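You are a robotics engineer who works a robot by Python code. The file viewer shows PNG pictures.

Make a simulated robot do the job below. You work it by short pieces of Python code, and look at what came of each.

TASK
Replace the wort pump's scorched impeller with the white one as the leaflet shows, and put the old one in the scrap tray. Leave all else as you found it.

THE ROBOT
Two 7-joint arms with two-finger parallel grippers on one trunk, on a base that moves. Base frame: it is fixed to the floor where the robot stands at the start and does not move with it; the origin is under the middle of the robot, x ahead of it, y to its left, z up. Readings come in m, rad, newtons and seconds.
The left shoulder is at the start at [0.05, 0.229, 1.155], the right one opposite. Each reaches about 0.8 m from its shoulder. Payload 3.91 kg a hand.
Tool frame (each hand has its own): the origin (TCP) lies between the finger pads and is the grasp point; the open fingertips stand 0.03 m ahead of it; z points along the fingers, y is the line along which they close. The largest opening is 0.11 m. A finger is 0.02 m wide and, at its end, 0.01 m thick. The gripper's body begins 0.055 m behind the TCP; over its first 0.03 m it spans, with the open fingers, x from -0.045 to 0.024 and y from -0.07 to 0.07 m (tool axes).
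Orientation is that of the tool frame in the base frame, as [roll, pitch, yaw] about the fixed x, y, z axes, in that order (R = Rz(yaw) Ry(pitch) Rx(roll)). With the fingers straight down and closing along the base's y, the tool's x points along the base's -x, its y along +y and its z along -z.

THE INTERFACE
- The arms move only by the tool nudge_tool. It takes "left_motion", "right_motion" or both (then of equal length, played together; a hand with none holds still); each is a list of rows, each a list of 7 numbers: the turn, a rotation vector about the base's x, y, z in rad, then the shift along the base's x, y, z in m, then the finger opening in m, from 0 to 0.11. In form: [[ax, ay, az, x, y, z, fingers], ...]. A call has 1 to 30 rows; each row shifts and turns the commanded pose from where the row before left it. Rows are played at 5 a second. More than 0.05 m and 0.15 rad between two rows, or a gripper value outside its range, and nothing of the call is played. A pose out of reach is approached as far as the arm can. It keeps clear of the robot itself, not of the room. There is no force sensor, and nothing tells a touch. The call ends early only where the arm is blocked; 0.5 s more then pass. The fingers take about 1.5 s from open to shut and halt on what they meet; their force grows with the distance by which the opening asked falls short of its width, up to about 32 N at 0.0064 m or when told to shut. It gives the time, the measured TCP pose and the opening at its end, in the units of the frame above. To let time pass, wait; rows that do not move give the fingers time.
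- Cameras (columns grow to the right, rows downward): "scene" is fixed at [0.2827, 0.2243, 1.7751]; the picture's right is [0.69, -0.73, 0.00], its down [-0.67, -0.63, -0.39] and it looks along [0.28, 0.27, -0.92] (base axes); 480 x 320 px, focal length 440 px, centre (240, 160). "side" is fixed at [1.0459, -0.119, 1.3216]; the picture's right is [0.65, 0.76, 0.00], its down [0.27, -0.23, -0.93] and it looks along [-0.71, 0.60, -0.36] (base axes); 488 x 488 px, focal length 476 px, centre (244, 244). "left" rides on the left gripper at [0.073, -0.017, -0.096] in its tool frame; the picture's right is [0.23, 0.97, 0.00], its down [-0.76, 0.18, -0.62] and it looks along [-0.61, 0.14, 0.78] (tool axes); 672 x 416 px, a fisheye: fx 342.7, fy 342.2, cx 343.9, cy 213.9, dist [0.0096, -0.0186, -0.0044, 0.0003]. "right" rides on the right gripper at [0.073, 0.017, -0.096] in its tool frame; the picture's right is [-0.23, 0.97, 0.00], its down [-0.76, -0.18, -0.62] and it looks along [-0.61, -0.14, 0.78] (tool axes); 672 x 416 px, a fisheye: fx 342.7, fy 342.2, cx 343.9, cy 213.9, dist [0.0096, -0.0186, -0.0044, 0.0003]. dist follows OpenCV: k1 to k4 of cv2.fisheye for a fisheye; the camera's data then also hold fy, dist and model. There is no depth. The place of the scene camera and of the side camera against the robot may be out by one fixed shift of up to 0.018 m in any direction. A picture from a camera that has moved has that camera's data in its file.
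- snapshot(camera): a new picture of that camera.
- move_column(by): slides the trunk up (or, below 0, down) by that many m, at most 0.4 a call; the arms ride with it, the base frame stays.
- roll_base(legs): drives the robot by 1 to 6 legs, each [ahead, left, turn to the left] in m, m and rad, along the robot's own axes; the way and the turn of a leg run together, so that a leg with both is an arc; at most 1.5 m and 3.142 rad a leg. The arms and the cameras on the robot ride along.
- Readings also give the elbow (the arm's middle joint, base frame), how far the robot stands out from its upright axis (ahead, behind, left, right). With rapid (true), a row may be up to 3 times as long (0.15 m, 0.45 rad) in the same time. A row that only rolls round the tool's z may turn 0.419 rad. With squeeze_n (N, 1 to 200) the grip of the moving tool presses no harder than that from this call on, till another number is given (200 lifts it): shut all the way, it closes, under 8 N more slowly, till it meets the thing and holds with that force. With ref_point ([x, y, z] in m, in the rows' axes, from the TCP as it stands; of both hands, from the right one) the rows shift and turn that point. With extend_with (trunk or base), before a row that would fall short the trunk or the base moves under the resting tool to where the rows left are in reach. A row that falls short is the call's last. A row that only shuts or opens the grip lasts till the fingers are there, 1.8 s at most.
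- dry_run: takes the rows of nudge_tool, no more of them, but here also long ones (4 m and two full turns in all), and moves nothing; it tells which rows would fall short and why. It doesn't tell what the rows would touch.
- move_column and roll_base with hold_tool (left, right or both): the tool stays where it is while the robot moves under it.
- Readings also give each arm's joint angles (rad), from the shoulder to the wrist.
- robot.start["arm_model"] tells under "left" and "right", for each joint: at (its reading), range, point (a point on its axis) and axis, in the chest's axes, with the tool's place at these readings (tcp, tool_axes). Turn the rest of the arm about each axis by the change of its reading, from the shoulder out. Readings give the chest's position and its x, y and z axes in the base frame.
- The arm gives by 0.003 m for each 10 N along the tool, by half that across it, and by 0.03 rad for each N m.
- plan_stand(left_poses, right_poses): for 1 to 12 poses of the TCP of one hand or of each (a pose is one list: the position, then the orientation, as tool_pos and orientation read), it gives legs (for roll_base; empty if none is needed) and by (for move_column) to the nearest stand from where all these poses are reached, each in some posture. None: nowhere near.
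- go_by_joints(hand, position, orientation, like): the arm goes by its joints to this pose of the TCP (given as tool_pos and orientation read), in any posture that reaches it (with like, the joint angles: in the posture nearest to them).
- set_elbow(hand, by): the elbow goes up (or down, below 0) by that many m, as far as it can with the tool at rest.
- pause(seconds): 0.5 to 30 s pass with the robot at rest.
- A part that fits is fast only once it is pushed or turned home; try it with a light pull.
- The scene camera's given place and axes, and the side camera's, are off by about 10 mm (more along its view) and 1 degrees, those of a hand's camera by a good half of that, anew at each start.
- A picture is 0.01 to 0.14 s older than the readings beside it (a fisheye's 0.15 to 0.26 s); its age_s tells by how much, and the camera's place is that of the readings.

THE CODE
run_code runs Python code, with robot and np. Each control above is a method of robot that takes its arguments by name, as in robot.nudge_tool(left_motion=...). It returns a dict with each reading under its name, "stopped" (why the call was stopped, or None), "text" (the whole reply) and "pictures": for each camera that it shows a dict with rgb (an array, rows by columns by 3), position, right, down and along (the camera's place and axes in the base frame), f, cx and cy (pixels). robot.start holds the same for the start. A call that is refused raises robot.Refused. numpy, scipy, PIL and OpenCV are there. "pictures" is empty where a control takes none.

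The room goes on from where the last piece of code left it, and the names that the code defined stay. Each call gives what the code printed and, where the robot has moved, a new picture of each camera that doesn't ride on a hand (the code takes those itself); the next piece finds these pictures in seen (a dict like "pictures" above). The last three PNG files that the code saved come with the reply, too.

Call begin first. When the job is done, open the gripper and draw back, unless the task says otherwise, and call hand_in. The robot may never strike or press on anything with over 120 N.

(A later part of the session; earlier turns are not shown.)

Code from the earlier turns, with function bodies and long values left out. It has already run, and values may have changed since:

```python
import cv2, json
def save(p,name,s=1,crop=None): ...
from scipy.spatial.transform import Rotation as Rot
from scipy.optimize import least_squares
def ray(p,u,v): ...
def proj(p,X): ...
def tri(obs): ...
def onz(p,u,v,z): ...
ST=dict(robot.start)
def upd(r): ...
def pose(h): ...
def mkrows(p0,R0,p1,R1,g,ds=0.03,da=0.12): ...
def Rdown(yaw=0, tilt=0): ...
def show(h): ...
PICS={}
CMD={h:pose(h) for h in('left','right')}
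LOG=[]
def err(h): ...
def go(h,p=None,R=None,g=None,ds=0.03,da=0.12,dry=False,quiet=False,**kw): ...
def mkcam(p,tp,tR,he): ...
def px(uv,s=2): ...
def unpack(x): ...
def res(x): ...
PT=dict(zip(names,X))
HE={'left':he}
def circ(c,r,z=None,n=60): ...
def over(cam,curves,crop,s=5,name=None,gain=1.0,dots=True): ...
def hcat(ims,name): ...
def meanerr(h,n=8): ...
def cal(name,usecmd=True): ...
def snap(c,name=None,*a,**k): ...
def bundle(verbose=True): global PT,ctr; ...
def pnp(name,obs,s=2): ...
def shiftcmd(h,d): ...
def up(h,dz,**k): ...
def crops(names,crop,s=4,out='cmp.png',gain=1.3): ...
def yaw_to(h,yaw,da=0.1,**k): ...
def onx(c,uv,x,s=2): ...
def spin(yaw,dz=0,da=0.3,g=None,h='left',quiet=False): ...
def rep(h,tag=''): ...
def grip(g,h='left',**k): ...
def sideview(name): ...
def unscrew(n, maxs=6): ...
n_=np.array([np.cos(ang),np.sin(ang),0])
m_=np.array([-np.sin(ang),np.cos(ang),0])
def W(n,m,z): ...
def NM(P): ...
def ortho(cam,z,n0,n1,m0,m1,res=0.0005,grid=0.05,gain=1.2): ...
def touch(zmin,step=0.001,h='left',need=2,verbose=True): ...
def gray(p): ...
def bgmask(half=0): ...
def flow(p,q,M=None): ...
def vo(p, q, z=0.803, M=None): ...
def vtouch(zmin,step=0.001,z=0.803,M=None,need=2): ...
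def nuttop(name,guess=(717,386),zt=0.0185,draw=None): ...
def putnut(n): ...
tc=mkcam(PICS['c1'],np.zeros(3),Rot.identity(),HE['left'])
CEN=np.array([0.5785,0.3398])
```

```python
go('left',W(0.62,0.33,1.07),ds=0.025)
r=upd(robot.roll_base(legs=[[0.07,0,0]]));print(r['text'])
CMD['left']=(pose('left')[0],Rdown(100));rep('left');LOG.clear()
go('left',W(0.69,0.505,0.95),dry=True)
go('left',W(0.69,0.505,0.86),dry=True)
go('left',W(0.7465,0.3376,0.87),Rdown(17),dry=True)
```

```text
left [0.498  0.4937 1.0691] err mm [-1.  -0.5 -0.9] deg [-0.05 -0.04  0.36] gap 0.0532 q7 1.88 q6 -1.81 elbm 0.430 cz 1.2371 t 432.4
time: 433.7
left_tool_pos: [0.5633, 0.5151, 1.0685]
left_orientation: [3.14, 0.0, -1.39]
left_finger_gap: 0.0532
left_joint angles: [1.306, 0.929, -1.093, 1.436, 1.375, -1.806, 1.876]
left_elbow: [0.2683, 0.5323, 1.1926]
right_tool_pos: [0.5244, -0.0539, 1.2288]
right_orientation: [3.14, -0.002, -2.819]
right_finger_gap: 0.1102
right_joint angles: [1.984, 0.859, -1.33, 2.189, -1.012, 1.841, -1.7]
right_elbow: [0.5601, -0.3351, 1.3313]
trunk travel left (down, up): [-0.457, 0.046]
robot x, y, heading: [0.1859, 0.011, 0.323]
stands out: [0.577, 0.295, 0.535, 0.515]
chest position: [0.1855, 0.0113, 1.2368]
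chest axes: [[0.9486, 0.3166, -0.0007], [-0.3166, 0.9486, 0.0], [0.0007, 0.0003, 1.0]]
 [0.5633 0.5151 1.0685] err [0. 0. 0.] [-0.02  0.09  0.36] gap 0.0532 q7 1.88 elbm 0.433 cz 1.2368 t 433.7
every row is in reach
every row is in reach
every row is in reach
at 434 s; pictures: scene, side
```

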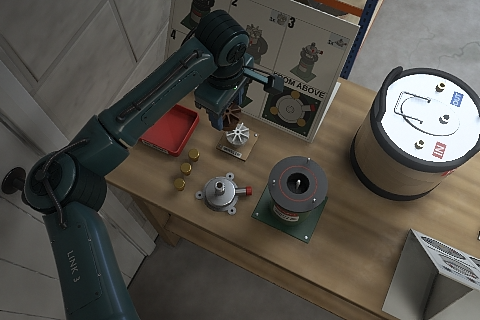

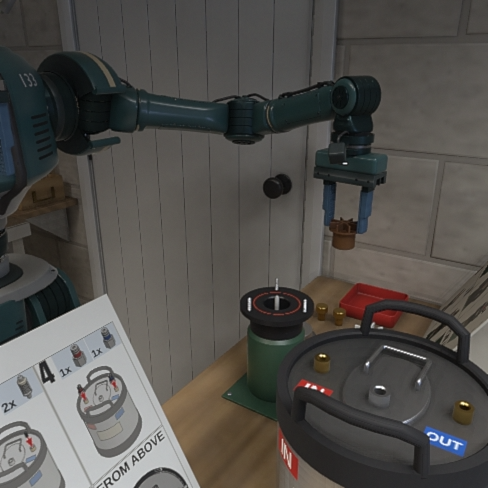

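```python
go('left',W(0.695,0.42,1.04),ds=0.02)
if m_@np.array(ST['left_elbow'])<0.48:
    go('left',W(0.70,0.505,0.99),ds=0.02)
    go('left',W(0.70,0.505,0.92),ds=0.02)
snap('left','t1',2)
```

```text
left [0.5455 0.6024 1.0421] err mm [0.5 0.4 2.1] deg [-0.07  0.08  0.36] gap 0.0532 q7 1.59 q6 -1.73 elbm 0.443 cz 1.2369 t 435.1
left [0.5275 0.6846 0.9923] err mm [ 2.1 -0.3  2.3] deg [-0.05 -0.04  0.36] gap 0.0532 q7 1.27 q6 -1.59 elbm 0.431 cz 1.2369 t 436.5
left [0.528  0.6853 0.9222] err mm [2.6 0.4 2.2] deg [ 0.01 -0.03  0.36] gap 0.0532 q7 1.23 q6 -1.44 elbm 0.418 cz 1.2373 t 437.8
at 438 s; pictures: scene, side, t1.png
```

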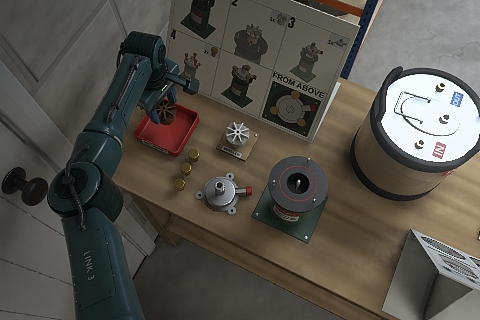

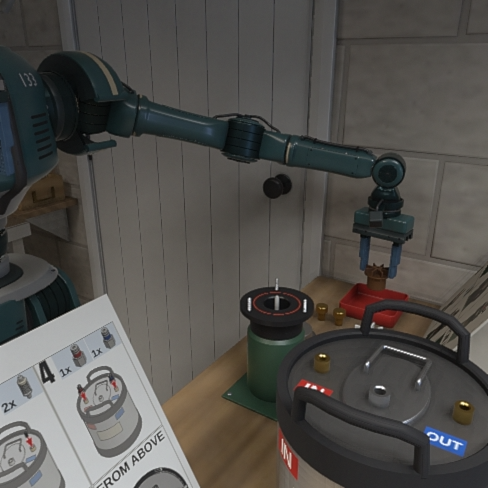

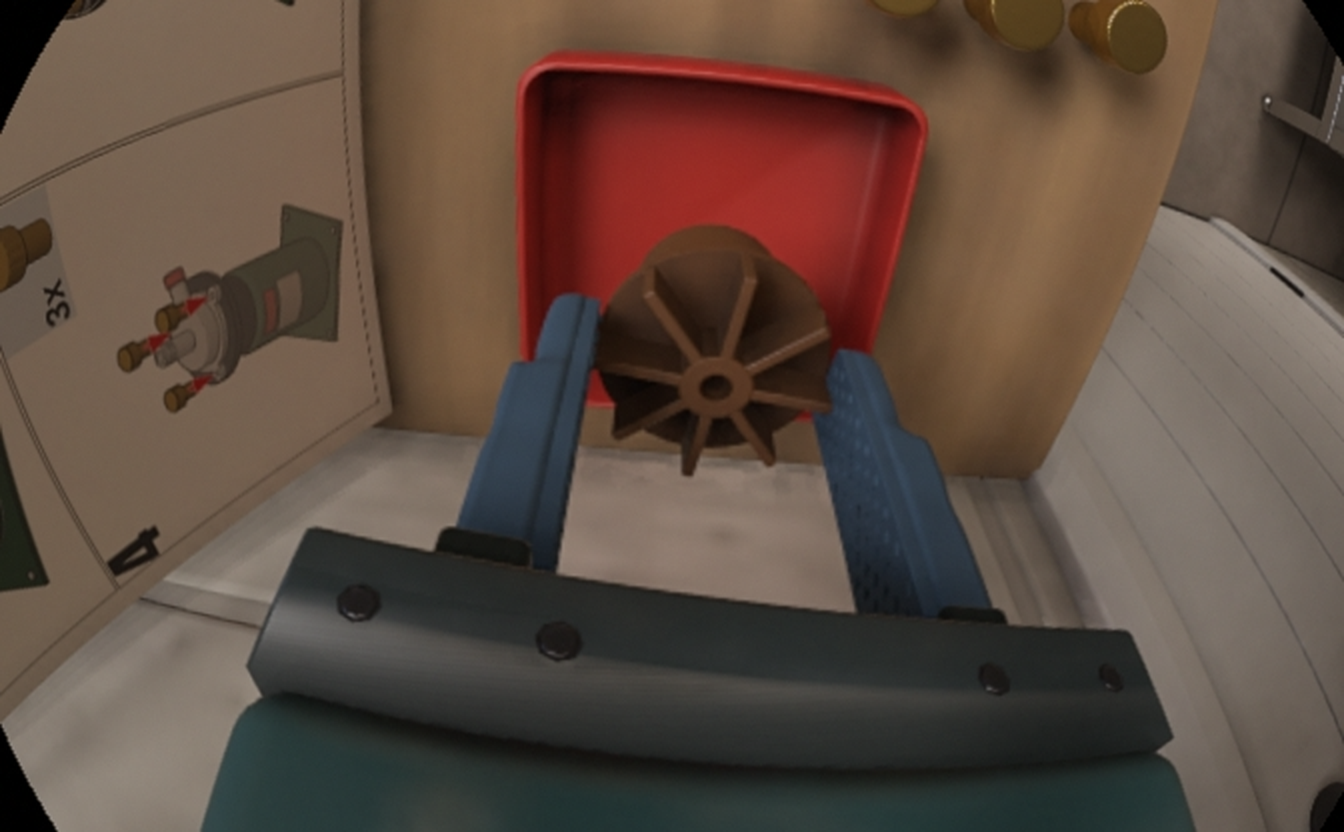

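```python
e=meanerr('left');print(e);shiftcmd('left',e[0]*1000*0.9);LOG.clear()
MI=bgmask();MI[100:,215:495]=0
go('left',W(0.70,0.508,0.872),ds=0.01)
ok=vtouch(0.852,step=0.0012,M=MI,need=3)
snap('left','t2',2)
```

```text
(array([0.0018, 0.0002, 0.0022]), array([-0.0007,  0.    ,  0.0063]))
left [0.5241 0.6881 0.8704] err mm [-0.4  0.4 -1.6] deg [-0.02  0.09  0.36] gap 0.0532 q7 1.14 q6 -1.33 elbm 0.400 cz 1.2373 t 440.0
cmd z 0.8708 read 0.8700 vo [-0.34 -0.06 -0.39]
cmd z 0.8696 read 0.8683 vo [-0.15 -0.3  -1.74]
cmd z 0.8684 read 0.8676 vo [-0.88  0.82 -0.32]
cmd z 0.8672 read 0.8678 vo [-0.13 -1.21 -1.17]
cmd z 0.8660 read 0.8678 vo [ 0.53  0.49 -0.23]
cmd z 0.8648 read 0.8678 vo [ 0.09  0.07 -0.03]
cmd z 0.8636 read 0.8678 vo [ 0.09 -0.    0.04]
at 448 s; pictures: scene, side, t2.png
```

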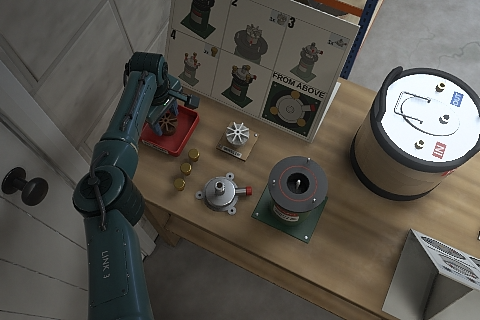

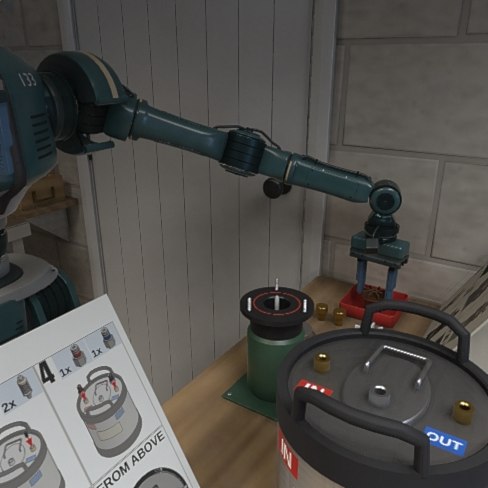

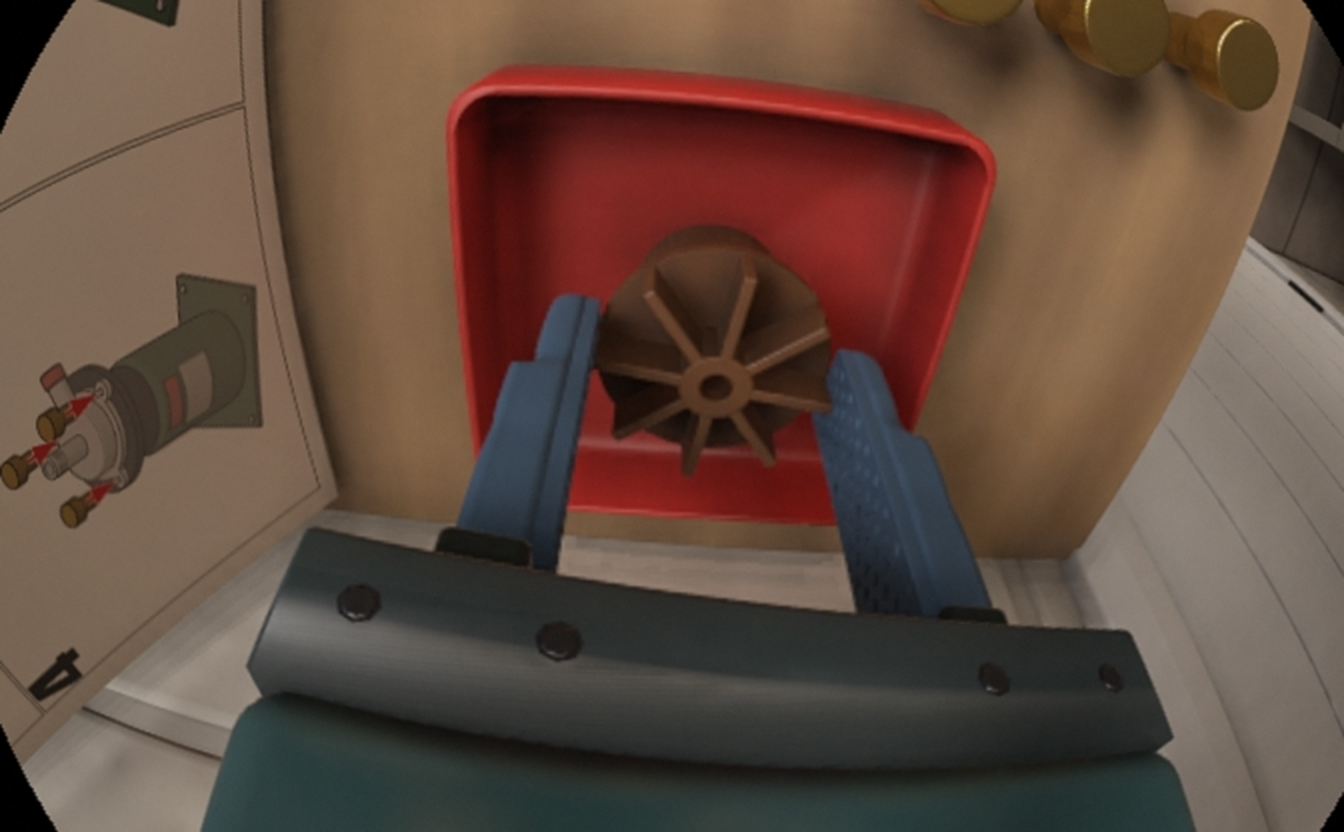

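```python
up('left',0.003,quiet=True)
go('left',g=0.056,quiet=True);go('left',g=0.066)
up('left',0.05,ds=0.012);snap('left','t3',2)
go('left',W(0.70,0.46,0.97),quiet=True)
go('left',W(0.73,0.3376,0.97),quiet=True)
spin(17)
go('left',[0.6178,0.5381,0.92],ds=0.015)
snap('left','w1',2)
```

```text
left [0.5244 0.689  0.8662] err mm [-0.1  1.3 -0.4] deg [0.04 0.1  0.19] gap 0.0661 q7 1.12 q6 -1.32 elbm 0.397 cz 1.2368 t 450.1
left [0.5221 0.6881 0.9152] err mm [-2.4  0.4 -1.4] deg [ 0.06 -0.02  0.19] gap 0.0661 q7 1.21 q6 -1.44 elbm 0.420 cz 1.2368 t 451.5
spin 17 [0.5997 0.533  0.9693] err [-2.5 -0.1 -0.7] [ 0.05 -0.04  0.22] gap 0.0661 q7 0.30 elbm 0.404 cz 1.2363 t 455.8
left [0.6156 0.5387 0.919 ] err mm [-2.2  0.6 -1. ] deg [-0.09 -0.03  0.57] gap 0.0661 q7 0.23 q6 -1.45 elbm 0.384 cz 1.2387 t 457.2
at 458 s; pictures: scene, side, t3.png, w1.png
```

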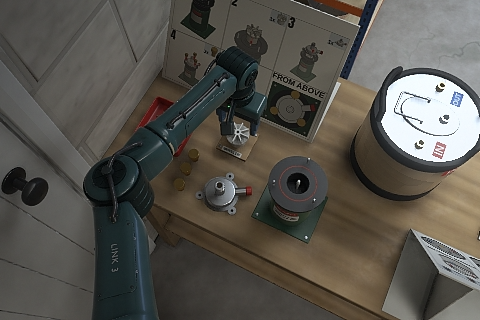

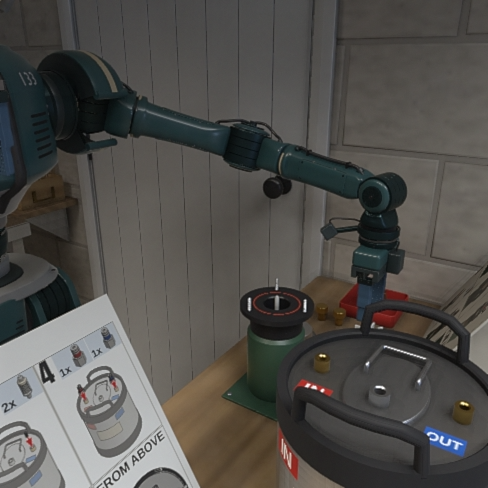

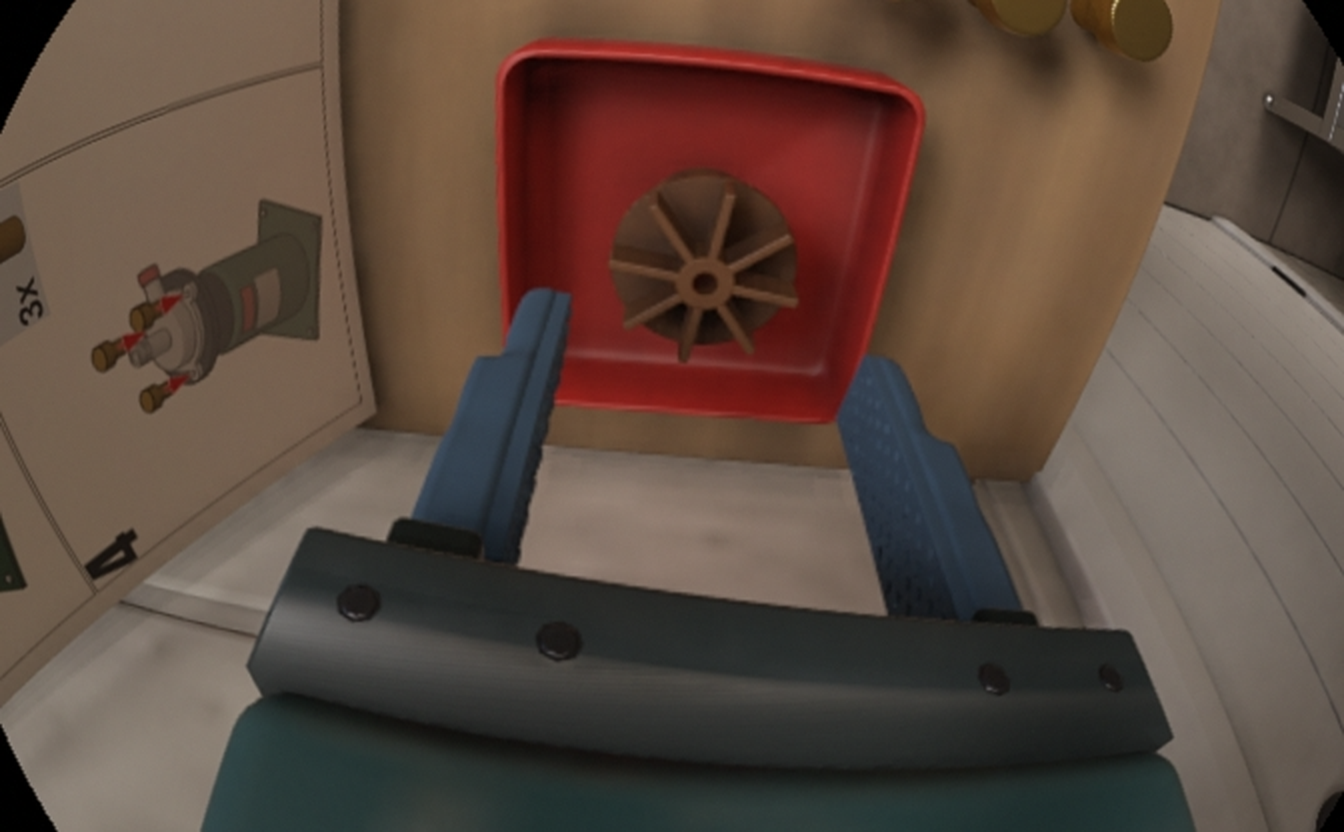

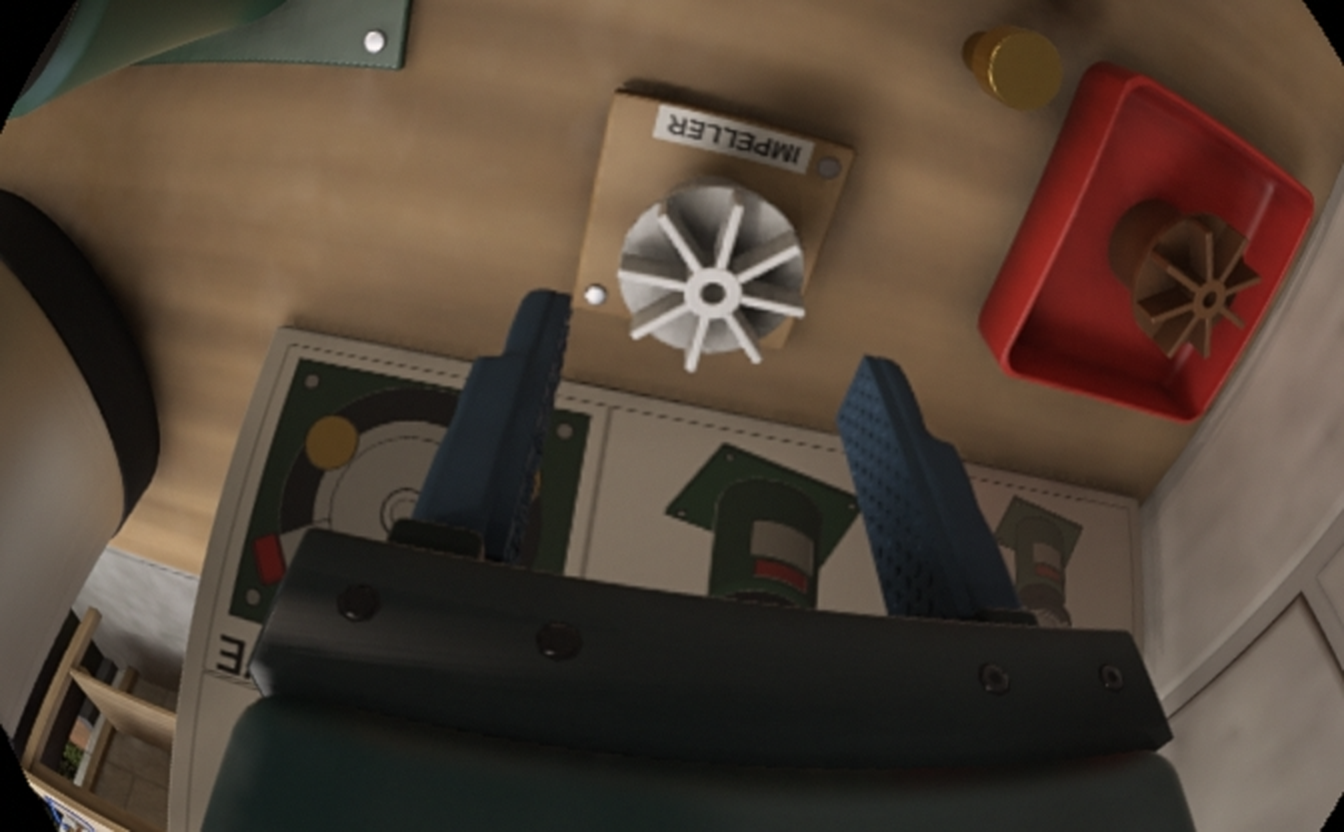

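```python
x=pnp('w1',dict(imp=(713,293),isc=(595,294),sBL=(374,41),N1=(331,442)))
print(meanerr('left',6))
c=PICS['w1']['cal']
for uv in [(738,206),(799,251),(804,314),(757,362),(691,371),(631,336),(618,274),(661,214)]:
    v=onz(c,*px(uv),PT['imp'][2])-PT['imp'];print(np.linalg.norm(v).round(4),np.degrees(np.arctan2(v[1],v[0])).round(1))
shiftcmd('left',[-2,0.5,-0.8]);LOG.clear()
print('old in tool',onz(tc,*px((716,386)),0.0163))
```

```text
w1 true-cmd [-0.8 -1.5  1.7] [-0.15  0.13  0.47] rms 0.69
(array([-0.0014,  0.0002, -0.0009]), array([0.0009, 0.0013, 0.0055]))
0.0261 -162.8
0.0261 150.1
0.0266 106.6
0.0263 61.1
0.0264 17.8
0.0267 -28.6
0.0262 -72.6
0.0269 -118.9
old in tool [ 0.0022 -0.0007  0.0163]
at 458 s; pictures: none, as the robot has not moved
```

```python
go('left',[0.6170,0.5398,0.89],ds=0.008)
go('left',[0.6170,0.5398,0.8705],ds=0.005)
snap('left','w2',2)
```

```text
left [0.6164 0.5402 0.8908] err mm [-0.6  0.4  0.8] deg [-0.09 -0.03  0.57] gap 0.0661 q7 0.20 q6 -1.40 elbm 0.372 cz 1.2387 t 458.9
left [0.6172 0.5384 0.8697] err mm [ 0.2 -1.4 -0.8] deg [-0.09 -0.03  0.57] gap 0.0661 q7 0.17 q6 -1.36 elbm 0.364 cz 1.2387 t 460.1
at 461 s; pictures: scene, side, w2.png
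```

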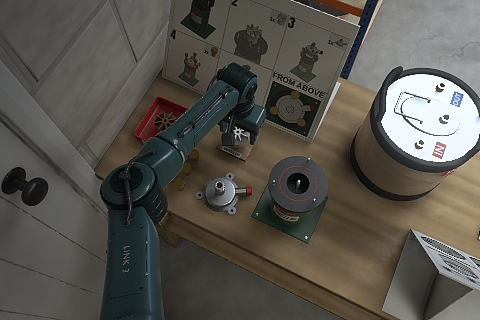

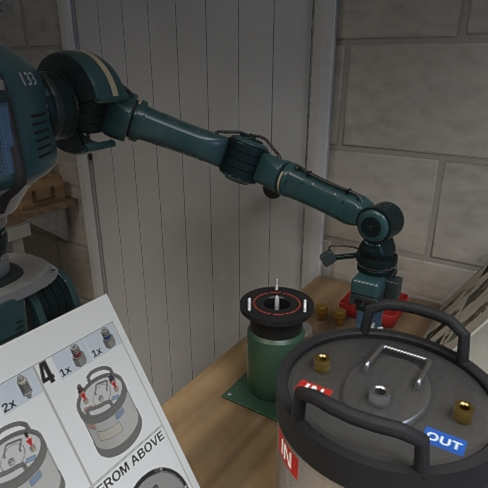

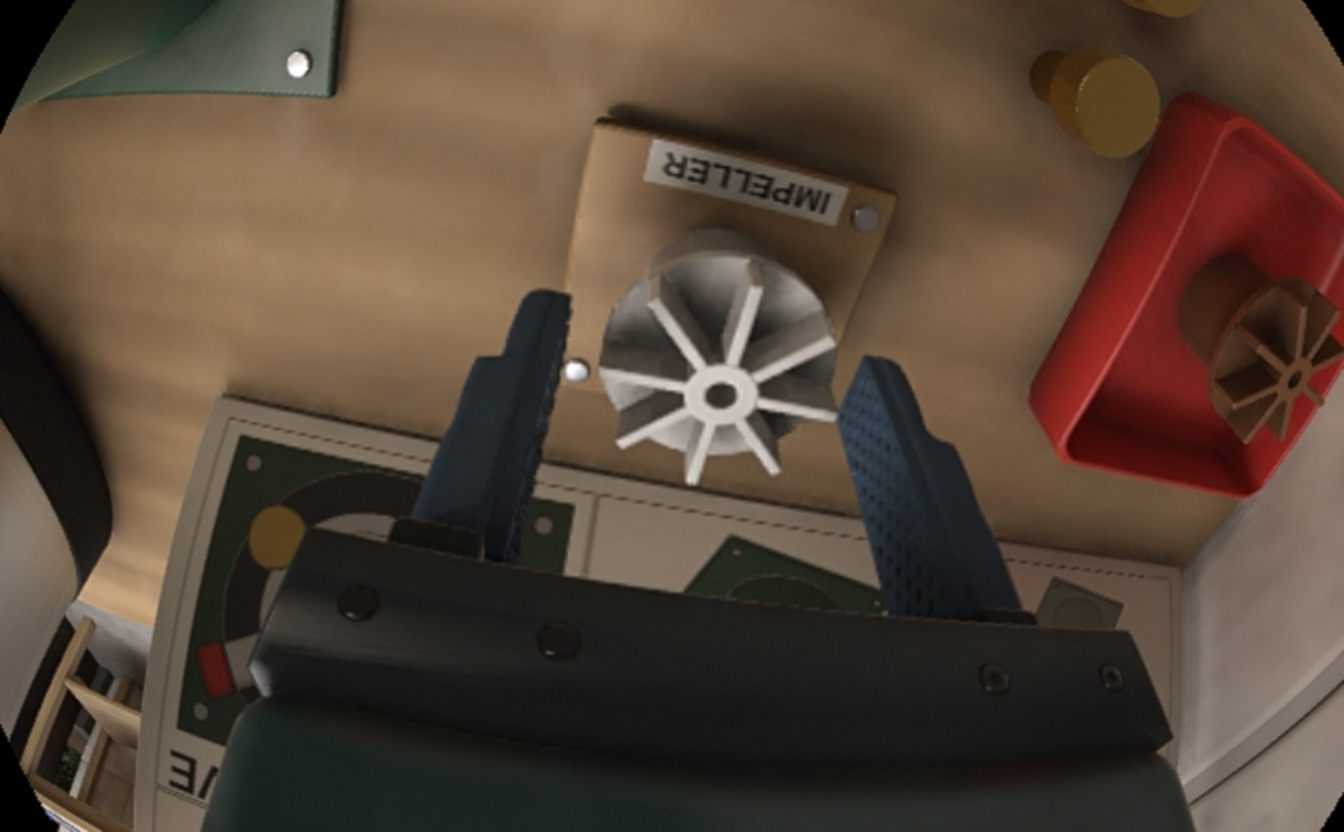

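```python
go('left',CMD['left'][0]+0.0012*m_)
go('left',g=0.0,squeeze_n=12)
go('left',g=0.0,squeeze_n=200)
snap('left','w3',2)
for i in range(5):
    up('left',0.004,ds=0.004)
    if err('left')[0][2]<-6: print('stuck');break
else:
    up('left',0.04,ds=0.005)
snap('left','w4',2)
```

```text
left [0.6168 0.5407 0.8696] err mm [ 0.1 -0.2 -0.9] deg [-0.09 -0.03  0.57] gap 0.0661 q7 0.17 q6 -1.35 elbm 0.368 cz 1.2387 t 461.2
left [0.6167 0.5406 0.8696] err mm [ 0.  -0.3 -0.9] deg [-0.09 -0.03  0.57] gap 0.0538 q7 0.17 q6 -1.36 elbm 0.368 cz 1.2387 t 462.9
left [0.6167 0.5406 0.8696] err mm [ 0.  -0.3 -0.9] deg [-0.09 -0.03  0.57] gap 0.0531 q7 0.17 q6 -1.36 elbm 0.368 cz 1.2387 t 463.3
left [0.617  0.5407 0.8733] err mm [ 0.3 -0.2 -1.2] deg [-0.09 -0.03  0.57] gap 0.0531 q7 0.17 q6 -1.36 elbm 0.367 cz 1.2387 t 464.7
left [0.6182 0.5407 0.8774] err mm [ 1.5 -0.2 -1.1] deg [-0.1   0.03  0.57] gap 0.0531 q7 0.17 q6 -1.38 elbm 0.364 cz 1.2387 t 465.5
left [0.6165 0.5394 0.8811] err mm [-0.2 -1.5 -1.4] deg [0.11 0.15 0.51] gap 0.0531 q7 0.18 q6 -1.38 elbm 0.368 cz 1.2386 t 466.2
left [0.6167 0.5396 0.8871] err mm [ 0.  -1.3  0.6] deg [ 0.07 -0.1   0.51] gap 0.0531 q7 0.19 q6 -1.39 elbm 0.371 cz 1.2387 t 466.9
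left [0.6179 0.5415 0.8908] err mm [1.2 0.6 0.3] deg [ 0.05 -0.04  0.51] gap 0.0531 q7 0.19 q6 -1.40 elbm 0.372 cz 1.2387 t 467.7
left [0.6159 0.5397 0.9296] err mm [-0.8 -1.2 -0.9] deg [ 0.05 -0.04  0.51] gap 0.0531 q7 0.23 q6 -1.48 elbm 0.386 cz 1.2387 t 469.9
at 470 s; pictures: scene, side, w3.png, w4.png
```

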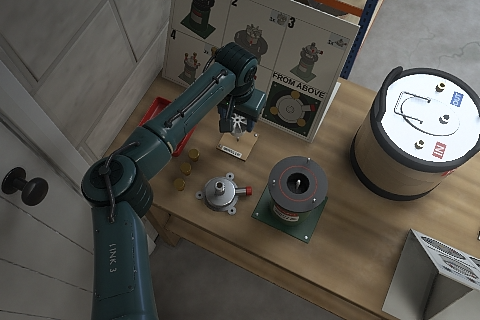

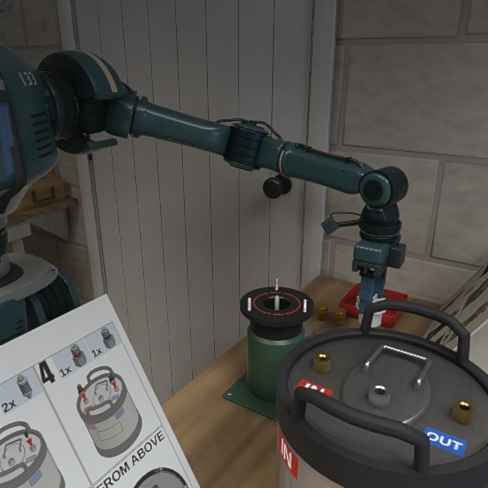

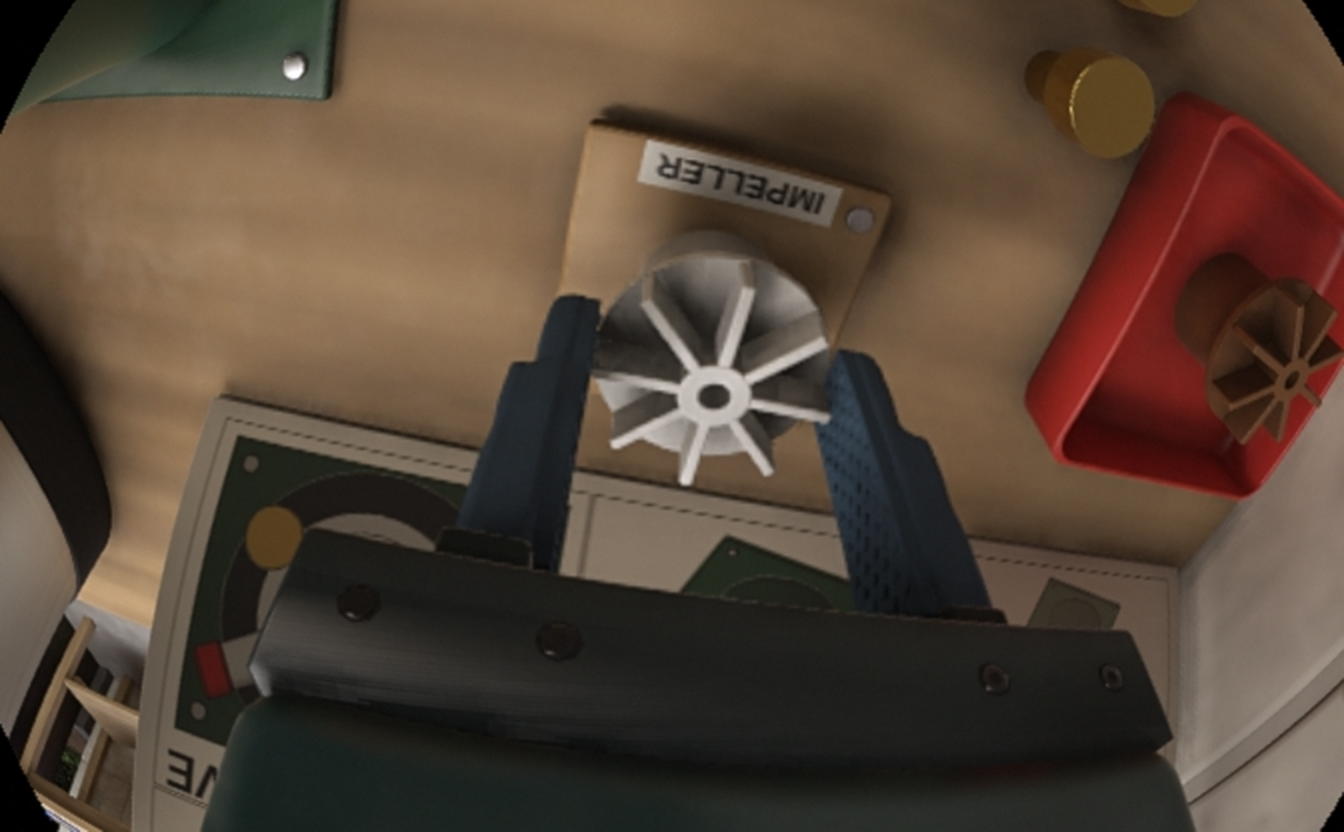

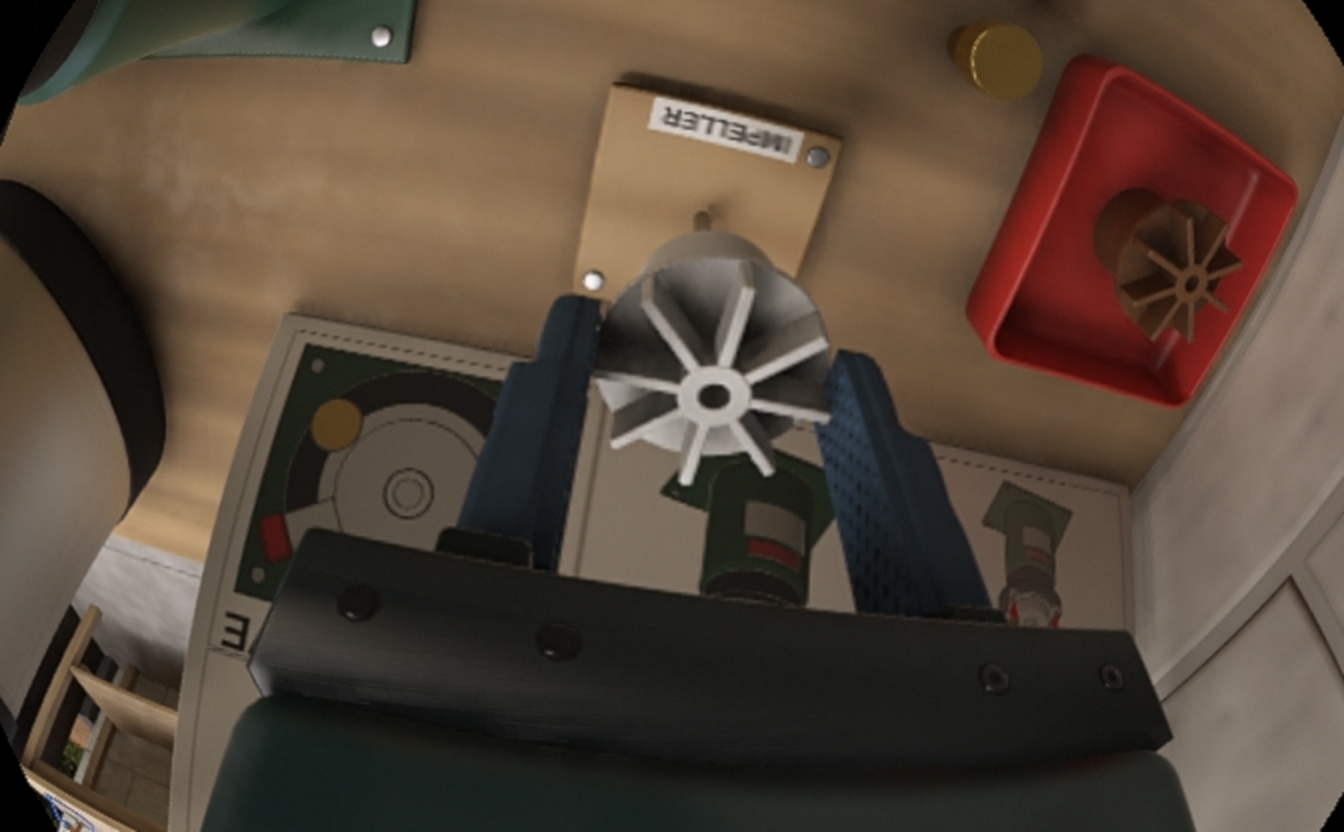

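```python
go('left',[0.6167,0.5405,1.08],quiet=True)
go('left',[*CEN,1.08],Rdown(16.8),ds=0.02)
go('left',[*CEN,1.045],ds=0.008)
snap('left','w5',2)
hcat([over(PICS[n],[],(280,70,440,250),5,gain=1.4) for n in ['i8','w5']],'cmp.png')
```

```text
left [0.5789 0.3383 1.0779] err mm [ 0.4 -1.5 -2.1] deg [-0.1   0.21  0.31] gap 0.0531 q7 0.95 q6 -1.80 elbm 0.382 cz 1.2402 t 474.3
left [0.5803 0.3392 1.045 ] err mm [ 1.8 -0.6  0. ] deg [-0.1   0.21  0.31] gap 0.0531 q7 0.94 q6 -1.74 elbm 0.386 cz 1.2402 t 475.7
at 476 s; pictures: scene, side, w5.png, cmp.png
```

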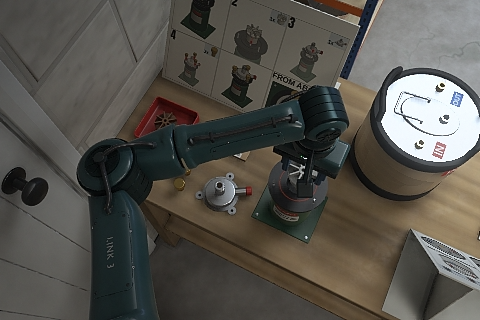

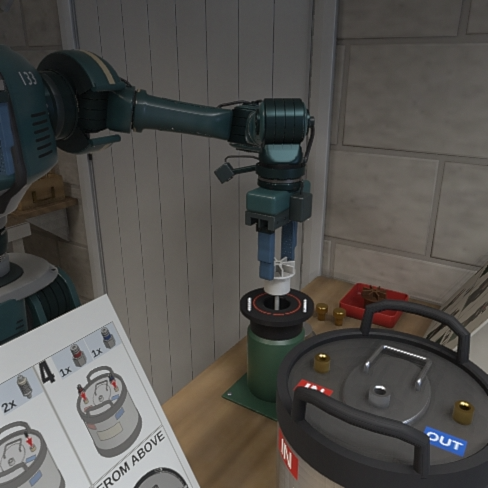

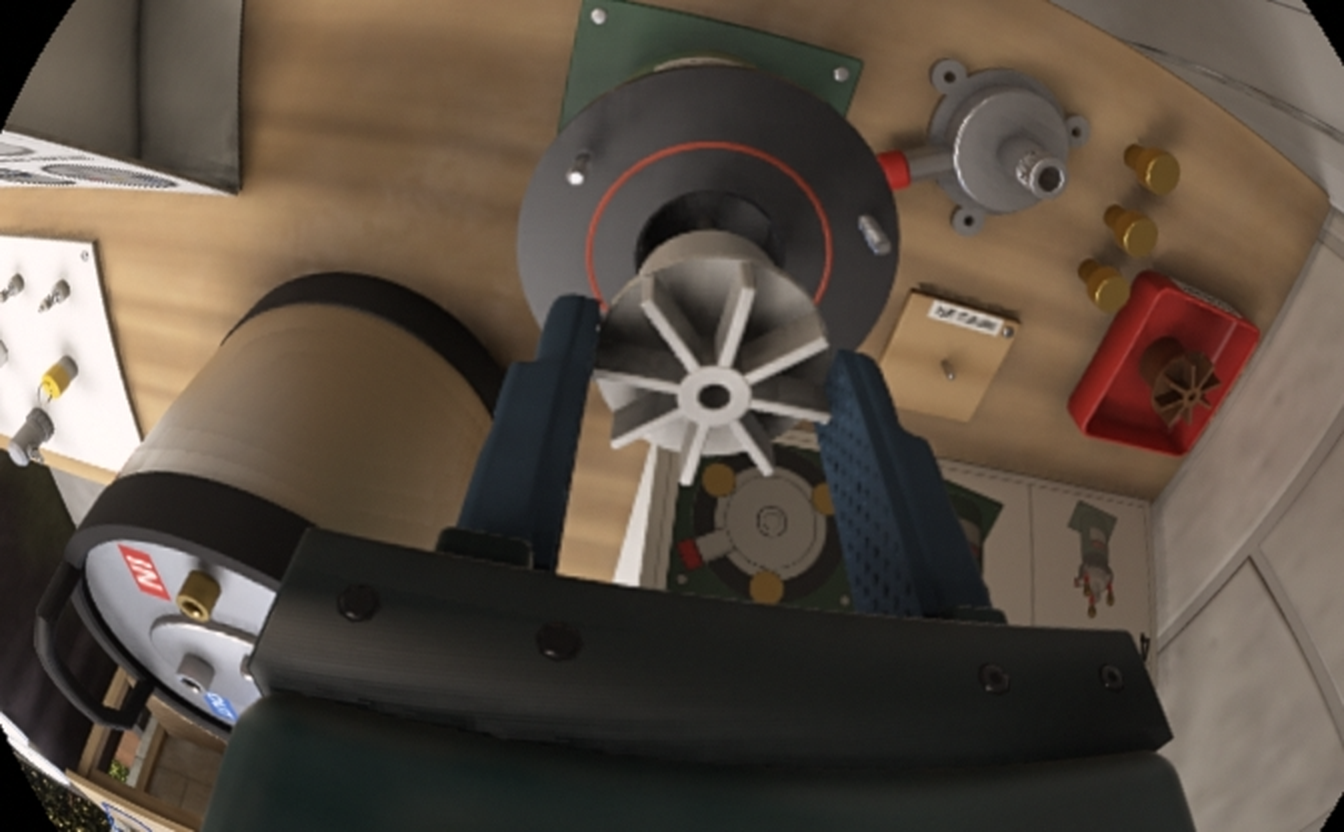

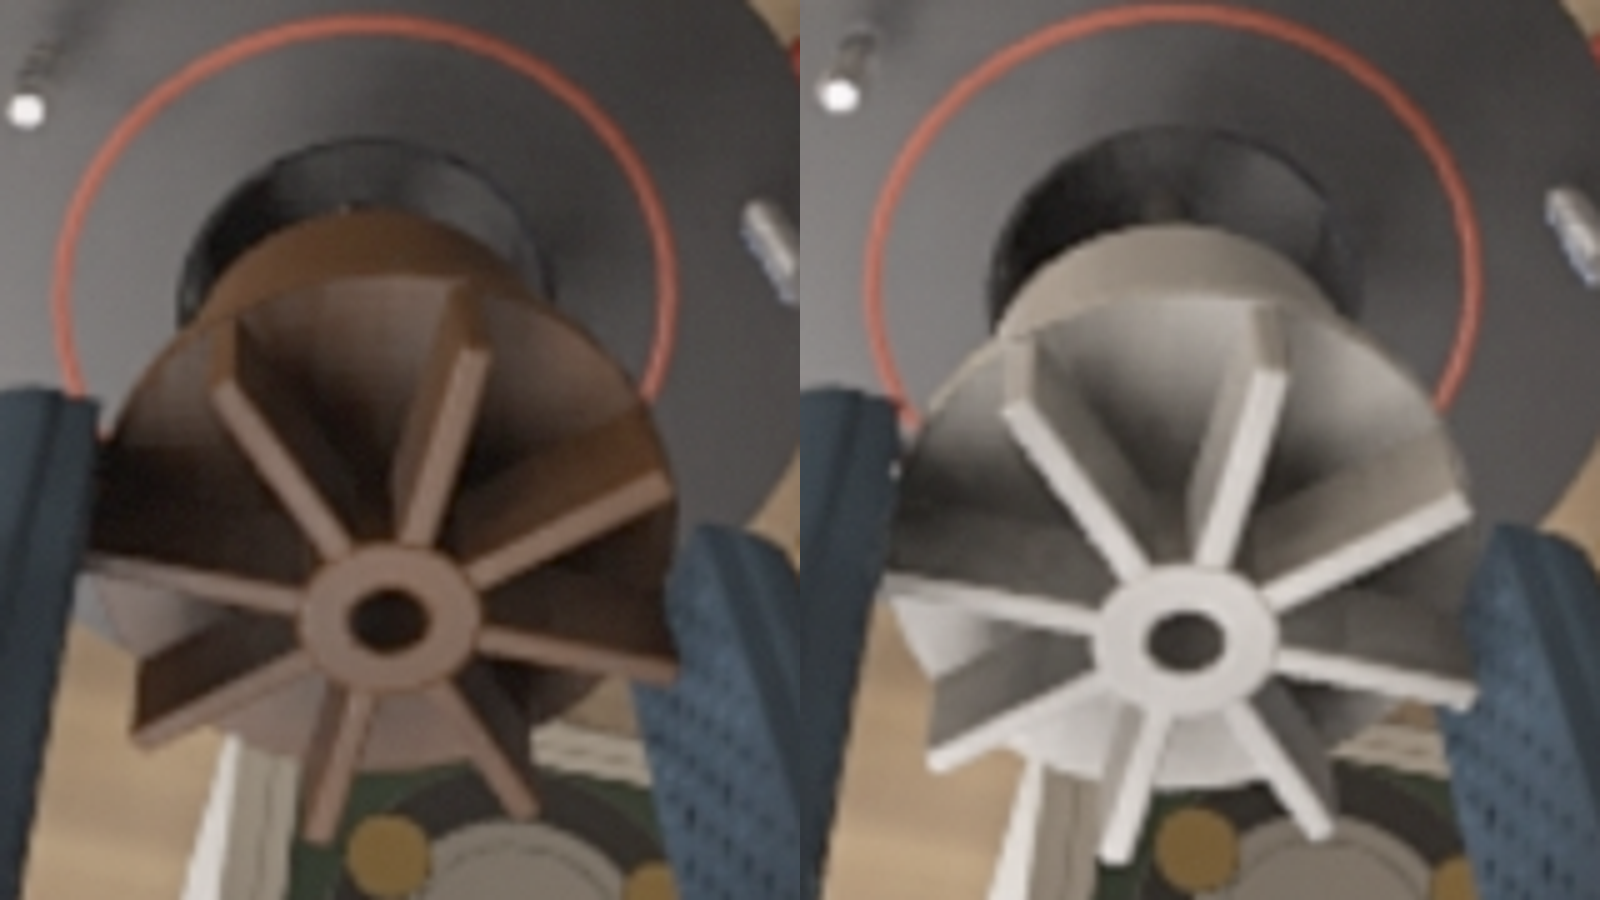

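```python
def toolcam(p): return mkcam(p,np.zeros(3),Rot.identity(),HE['left'])
def ringfit(name,r=None,arc=(-100,100)):
    p=PICS[name] if isinstance(name,str) else name
    c=mkcam(p,*p['cmd'],HE['left']);a=p['rgb'].astype(np.float32);red=a[...,0]-0.5*(a[...,1]+a[...,2])
    red=cv2.GaussianBlur(red,(0,0),0.6)
    C=np.array([*CEN,0.960]);hd=np.arctan2(*(c['position']-C)[[1,0]]);r0=0.0355 if r is None else r
    for it in range(2):
        pts=[]
        for t in hd+np.radians(np.arange(arc[0],arc[1],3)):
            rr=np.linspace(r0-0.004,r0+0.004,41) if it==0 else np.linspace(r0-0.0025,r0+0.0025,41)
            P=C+rr[:,None]*np.array([np.cos(t),np.sin(t),0]);uv=proj(c,P).astype(np.float32)
            v=cv2.remap(red,uv[None,:,0],uv[None,:,1],cv2.INTER_LINEAR)[0]
            if v.max()<25 or max(v[0],v[-1])>0.4*v.max(): continue
            w=np.clip(v-0.5*v.max(),0,None);pts.append((w[:,None]*uv).sum(0)/w.sum())
        rays=np.array([ray(c,u,v)[1] for u,v in pts]);o=c['position']
        def res(x):
            z=x[2] if r is not None else 0.960;R_=r if r is not None else x[2]
            P=o+rays*((z-o[2])/rays[:,2])[:,None];return (np.linalg.norm(P[:,:2]-x[:2],axis=1)-R_)*1000
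        s=least_squares(res,[C[0],C[1],0.960 if r is not None else r0],loss='soft_l1',f_scale=0.1,x_scale=0.001)
        if r is None: C=np.array([*s.x[:2],0.96]);r0=s.x[2]
        else: C=s.x
    T=p['cmd'][1].inv().apply(C-p['cmd'][0])
    return C,r0,T,len(pts),np.sqrt(np.mean(s.fun**2))
for n in ['i1','i3','i4','i8']:print(n,ringfit(n,None,(-170,170) if n in('i1','i3') else(-100,100)))
for n in ['i4','i5','i6','i7','i8','i9','w5']:print(n,ringfit(n,0.0357))
def impfit(tips,cen,org=(280,70),s=5,R=0.0262):
    uv=np.array(tips+[cen])/s+np.array(org)-0.5
    def res(x):
        a=x[3]+np.radians(np.arange(8)*45);P=np.vstack([np.stack([R*np.cos(a),R*np.sin(a),0*a],1),[[0,0,0]]])
        P=Rot.from_rotvec([x[4],x[5],0]).apply(P)+x[:3]
        return np.r_[(proj(tc,P)-uv).ravel()/0.4,x[4:]/0.01]
    r=least_squares(res,[0,0,0.016,0,0,0],x_scale=0.001);return r.x,np.sqrt(np.mean(r.fun**2))
tc=toolcam(PICS['w5'])
print(impfit([(476,348),(668,487),(676,672),(529,812),(318,838),(138,743),(88,563),(219,392)],(388,620)))
print(impfit([(472,372),(668,505),(674,700),(525,834),(316,860),(133,765),(90,585),(211,408)],(385,641)))
```

```text
i1 (array([0.5793, 0.3397, 0.96  ]), np.float64(0.03583851772764605), array([-0.0002, -0.0009,  0.08  ]), 109, np.float64(0.045586340925610584))
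i3 (array([0.5783, 0.3396, 0.96  ]), np.float64(0.035876776033025845), array([-0.0005, -0.0008,  0.08  ]), 109, np.float64(0.04369483242864286))
i4 (array([0.5779, 0.3403, 0.96  ]), np.float64(0.03583581332058731), array([0.0005, 0.0006, 0.0335]), 54, np.float64(0.03674203848966997))
i8 (array([0.5798, 0.3404, 0.96  ]), np.float64(0.03576589147222474), array([-0.0014,  0.0002,  0.082 ]), 67, np.float64(0.044351297580327576))
i4 (array([0.5776, 0.3401, 0.9605]), 0.0357, array([0.0008, 0.0005, 0.033 ]), 54, np.float64(0.0367608794967048))
i5 (array([0.5777, 0.3397, 0.9605]), 0.0357, array([0.0008, 0.0002, 0.033 ]), 52, np.float64(0.028652042280464512))
i6 (array([0.5778, 0.3397, 0.9599]), 0.0357, array([0.0007, 0.0001, 0.0576]), 61, np.float64(0.04058999611314599))
i7 (array([0.5783, 0.3395, 0.9596]), 0.0357, array([ 0.0003, -0.0002,  0.0704]), 65, np.float64(0.036925428697369304))
i8 (array([0.5797, 0.3403, 0.9603]), 0.0357, array([-0.0013,  0.0001,  0.0817]), 67, np.float64(0.044023682837453684))
i9 (array([0.5776, 0.3391, 0.9616]), 0.0357, array([ 0.0011, -0.0004,  0.1134]), 67, np.float64(0.04144418719406037))
w5 (array([0.5786, 0.3409, 0.9605]), 0.0357, array([-0.0004,  0.001 ,  0.0845]), 67, np.float64(0.03687948588869327))
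(array([ 0.0005, -0.0003,  0.0179,  0.0054,  0.0024,  0.0077]), np.float64(0.9187123336254346))
(array([-0.0007, -0.0003,  0.0163,  0.0051, -0.0084, -0.0019]), np.float64(1.312750050360447))
at 476 s; pictures: none, as the robot has not moved
```

```python
RR=0.0358
def ringT(**k):
    p=snap('left');return ringfit(p,RR,**k)[2],p
def servo(fn,target,tol=0.0003,n=6,gain=0.8):
    for i in range(n):
        T,p=fn();e=T[:2]-np.array(target);print('servo',np.round(T*1000,2),CMD['left'][0])
        if np.linalg.norm(e)<tol: return True
        d=CMD['left'][1].apply([e[0],e[1],0]);d[2]=0
        go('left',CMD['left'][0]+gain*d,quiet=True)
    return False
for n in ['i5','i6','i7']:print(n,ringfit(n,RR)[2])
go('left',[*(CEN+0.0008*m_[:2]),1.040],ds=0.003,quiet=True)
TG=(-0.0004,0.0)
servo(ringT,TG)
for i in range(9):
    up('left',-0.0012,quiet=True);T,p=ringT()
    lag=T[2]-(CMD['left'][0][2]-0.960)
    print('z %.4f'%CMD['left'][0][2],np.round(T*1000,2),'lag %.1f'%(lag*1000))
    if lag>0.0025:break
PICS['w6']=p;save(p,'w6.png',2)
```

```text
i5 [0.0005 0.0002 0.0334]
i6 [0.0005 0.0002 0.058 ]
i7 [ 0.     -0.0002  0.0709]
servo [-1.28 -0.03 79.59] [0.5783 0.3406 1.04  ]
servo [-1.17 -0.08 79.82] [0.5789 0.3407 1.04  ]
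servo [-1.19 -0.04 79.82] [0.5796 0.3409 1.04  ]
servo [-0.24 -0.52 79.53] [0.5802 0.341  1.04  ]
servo [-0.23 -0.45 80.3 ] [0.5802 0.3406 1.04  ]
servo [ 0.29  0.5  79.85] [0.5801 0.3402 1.04  ]
z 1.0388 [ 0.23  0.4  78.26] lag -0.5
z 1.0376 [ 0.32  0.33 78.28] lag 0.7
z 1.0364 [-0.1  -0.69 76.84] lag 0.4
z 1.0352 [-0.08 -0.65 75.59] lag 0.4
z 1.0340 [-0.07 -0.7  74.27] lag 0.3
z 1.0328 [ 0.02 -0.72 73.92] lag 1.1
z 1.0316 [ 0.32  0.04 72.06] lag 0.5
z 1.0304 [-0.2  -0.09 71.25] lag 0.8
z 1.0292 [-0.52  0.12 70.15] lag 1.0
at 491 s; pictures: scene, side, w6.png
```

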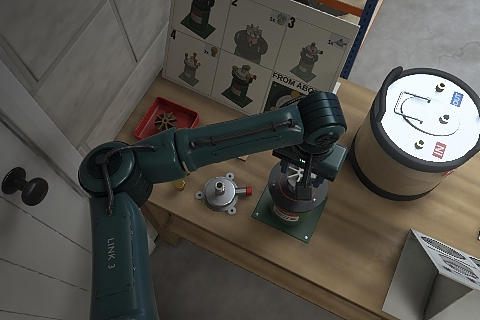

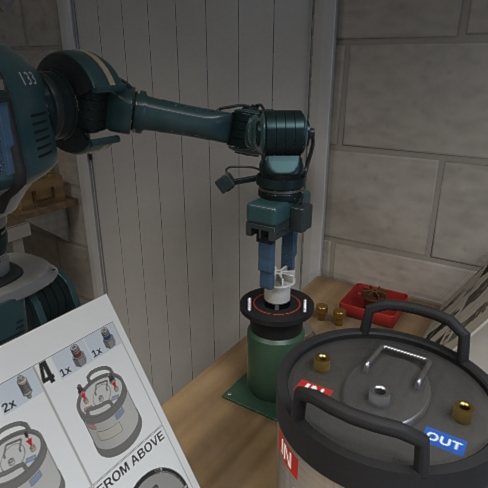

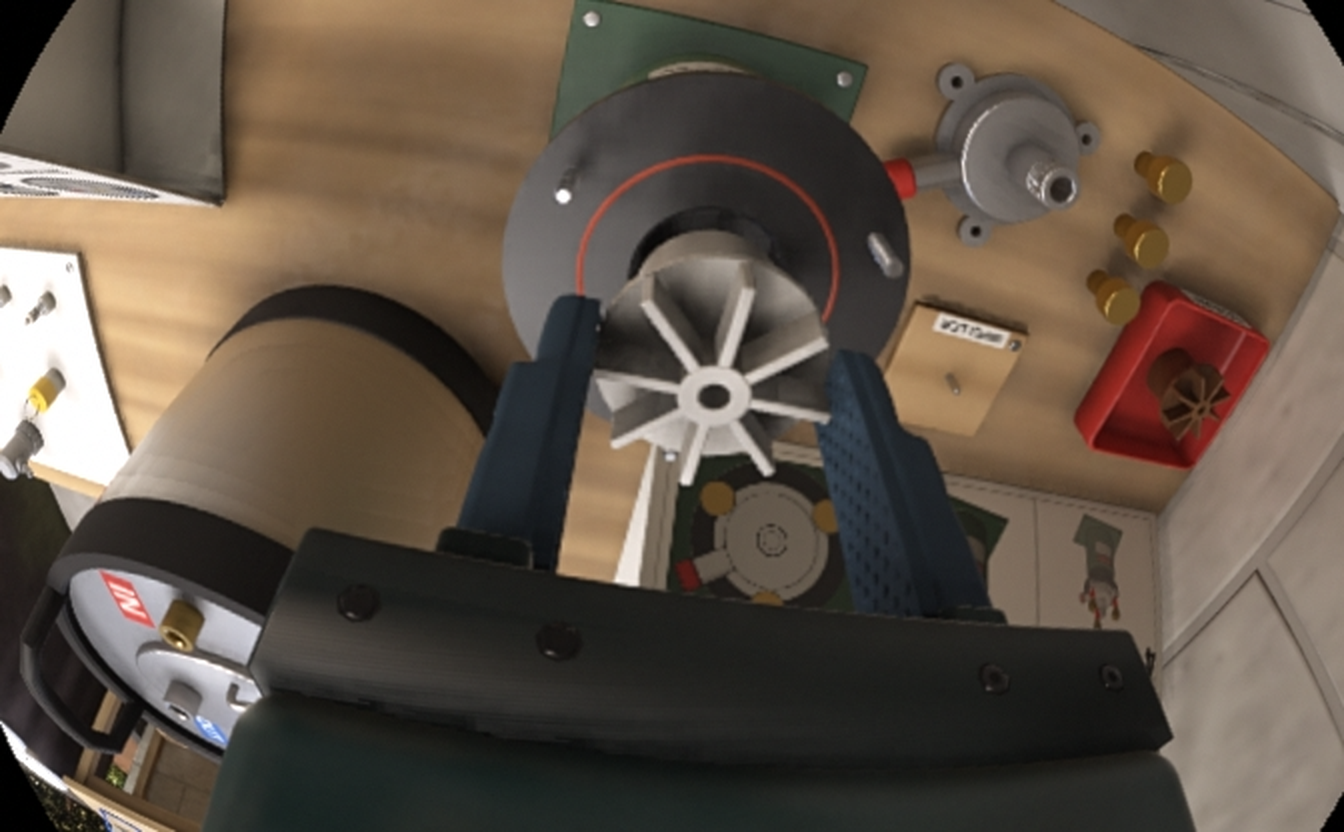

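```python
go('left',CMD['left'][0]-0.0004*n_,quiet=True)
while CMD['left'][0][2]>0.9865:
    up('left',-0.0025 if CMD['left'][0][2]>0.997 else -0.0012,quiet=True);T,p=ringT()
    lag=T[2]-(CMD['left'][0][2]-0.960)
    print('z %.4f'%CMD['left'][0][2],np.round(T*1000,2),'lag %.1f'%(lag*1000))
    if lag>0.003:break
PICS['w7']=p;save(p,'w7.png',2)
```

```text
z 1.0267 [-0.54  0.17 66.3 ] lag -0.4
z 1.0242 [-0.79  0.26 63.84] lag -0.4
z 1.0217 [-0.63  0.26 62.02] lag 0.3
z 1.0192 [-0.63  0.26 58.75] lag -0.5
z 1.0167 [-0.59  0.23 56.28] lag -0.4
z 1.0142 [-1.18  0.19 54.01] lag -0.2
z 1.0117 [-0.65  0.26 52.42] lag 0.7
z 1.0092 [-1.12  0.26 49.85] lag 0.7
z 1.0067 [-0.77  0.28 47.52] lag 0.8
z 1.0042 [-0.96  0.3  45.27] lag 1.1
z 1.0017 [-0.8   0.24 42.74] lag 1.0
z 0.9992 [-0.57  0.24 40.45] lag 1.3
z 0.9967 [-0.55  0.23 37.74] lag 1.0
z 0.9955 [-1.12  0.15 36.37] lag 0.9
z 0.9943 [-0.76  0.22 35.14] lag 0.8
z 0.9931 [-1.14  0.16 34.02] lag 0.9
z 0.9919 [-1.04  0.09 32.59] lag 0.7
z 0.9907 [-1.05  0.1  32.24] lag 1.5
z 0.9895 [-0.91  0.22 32.17] lag 2.7
z 0.9883 [-0.9   0.22 32.19] lag 3.9
at 512 s; pictures: scene, side, w7.png
```

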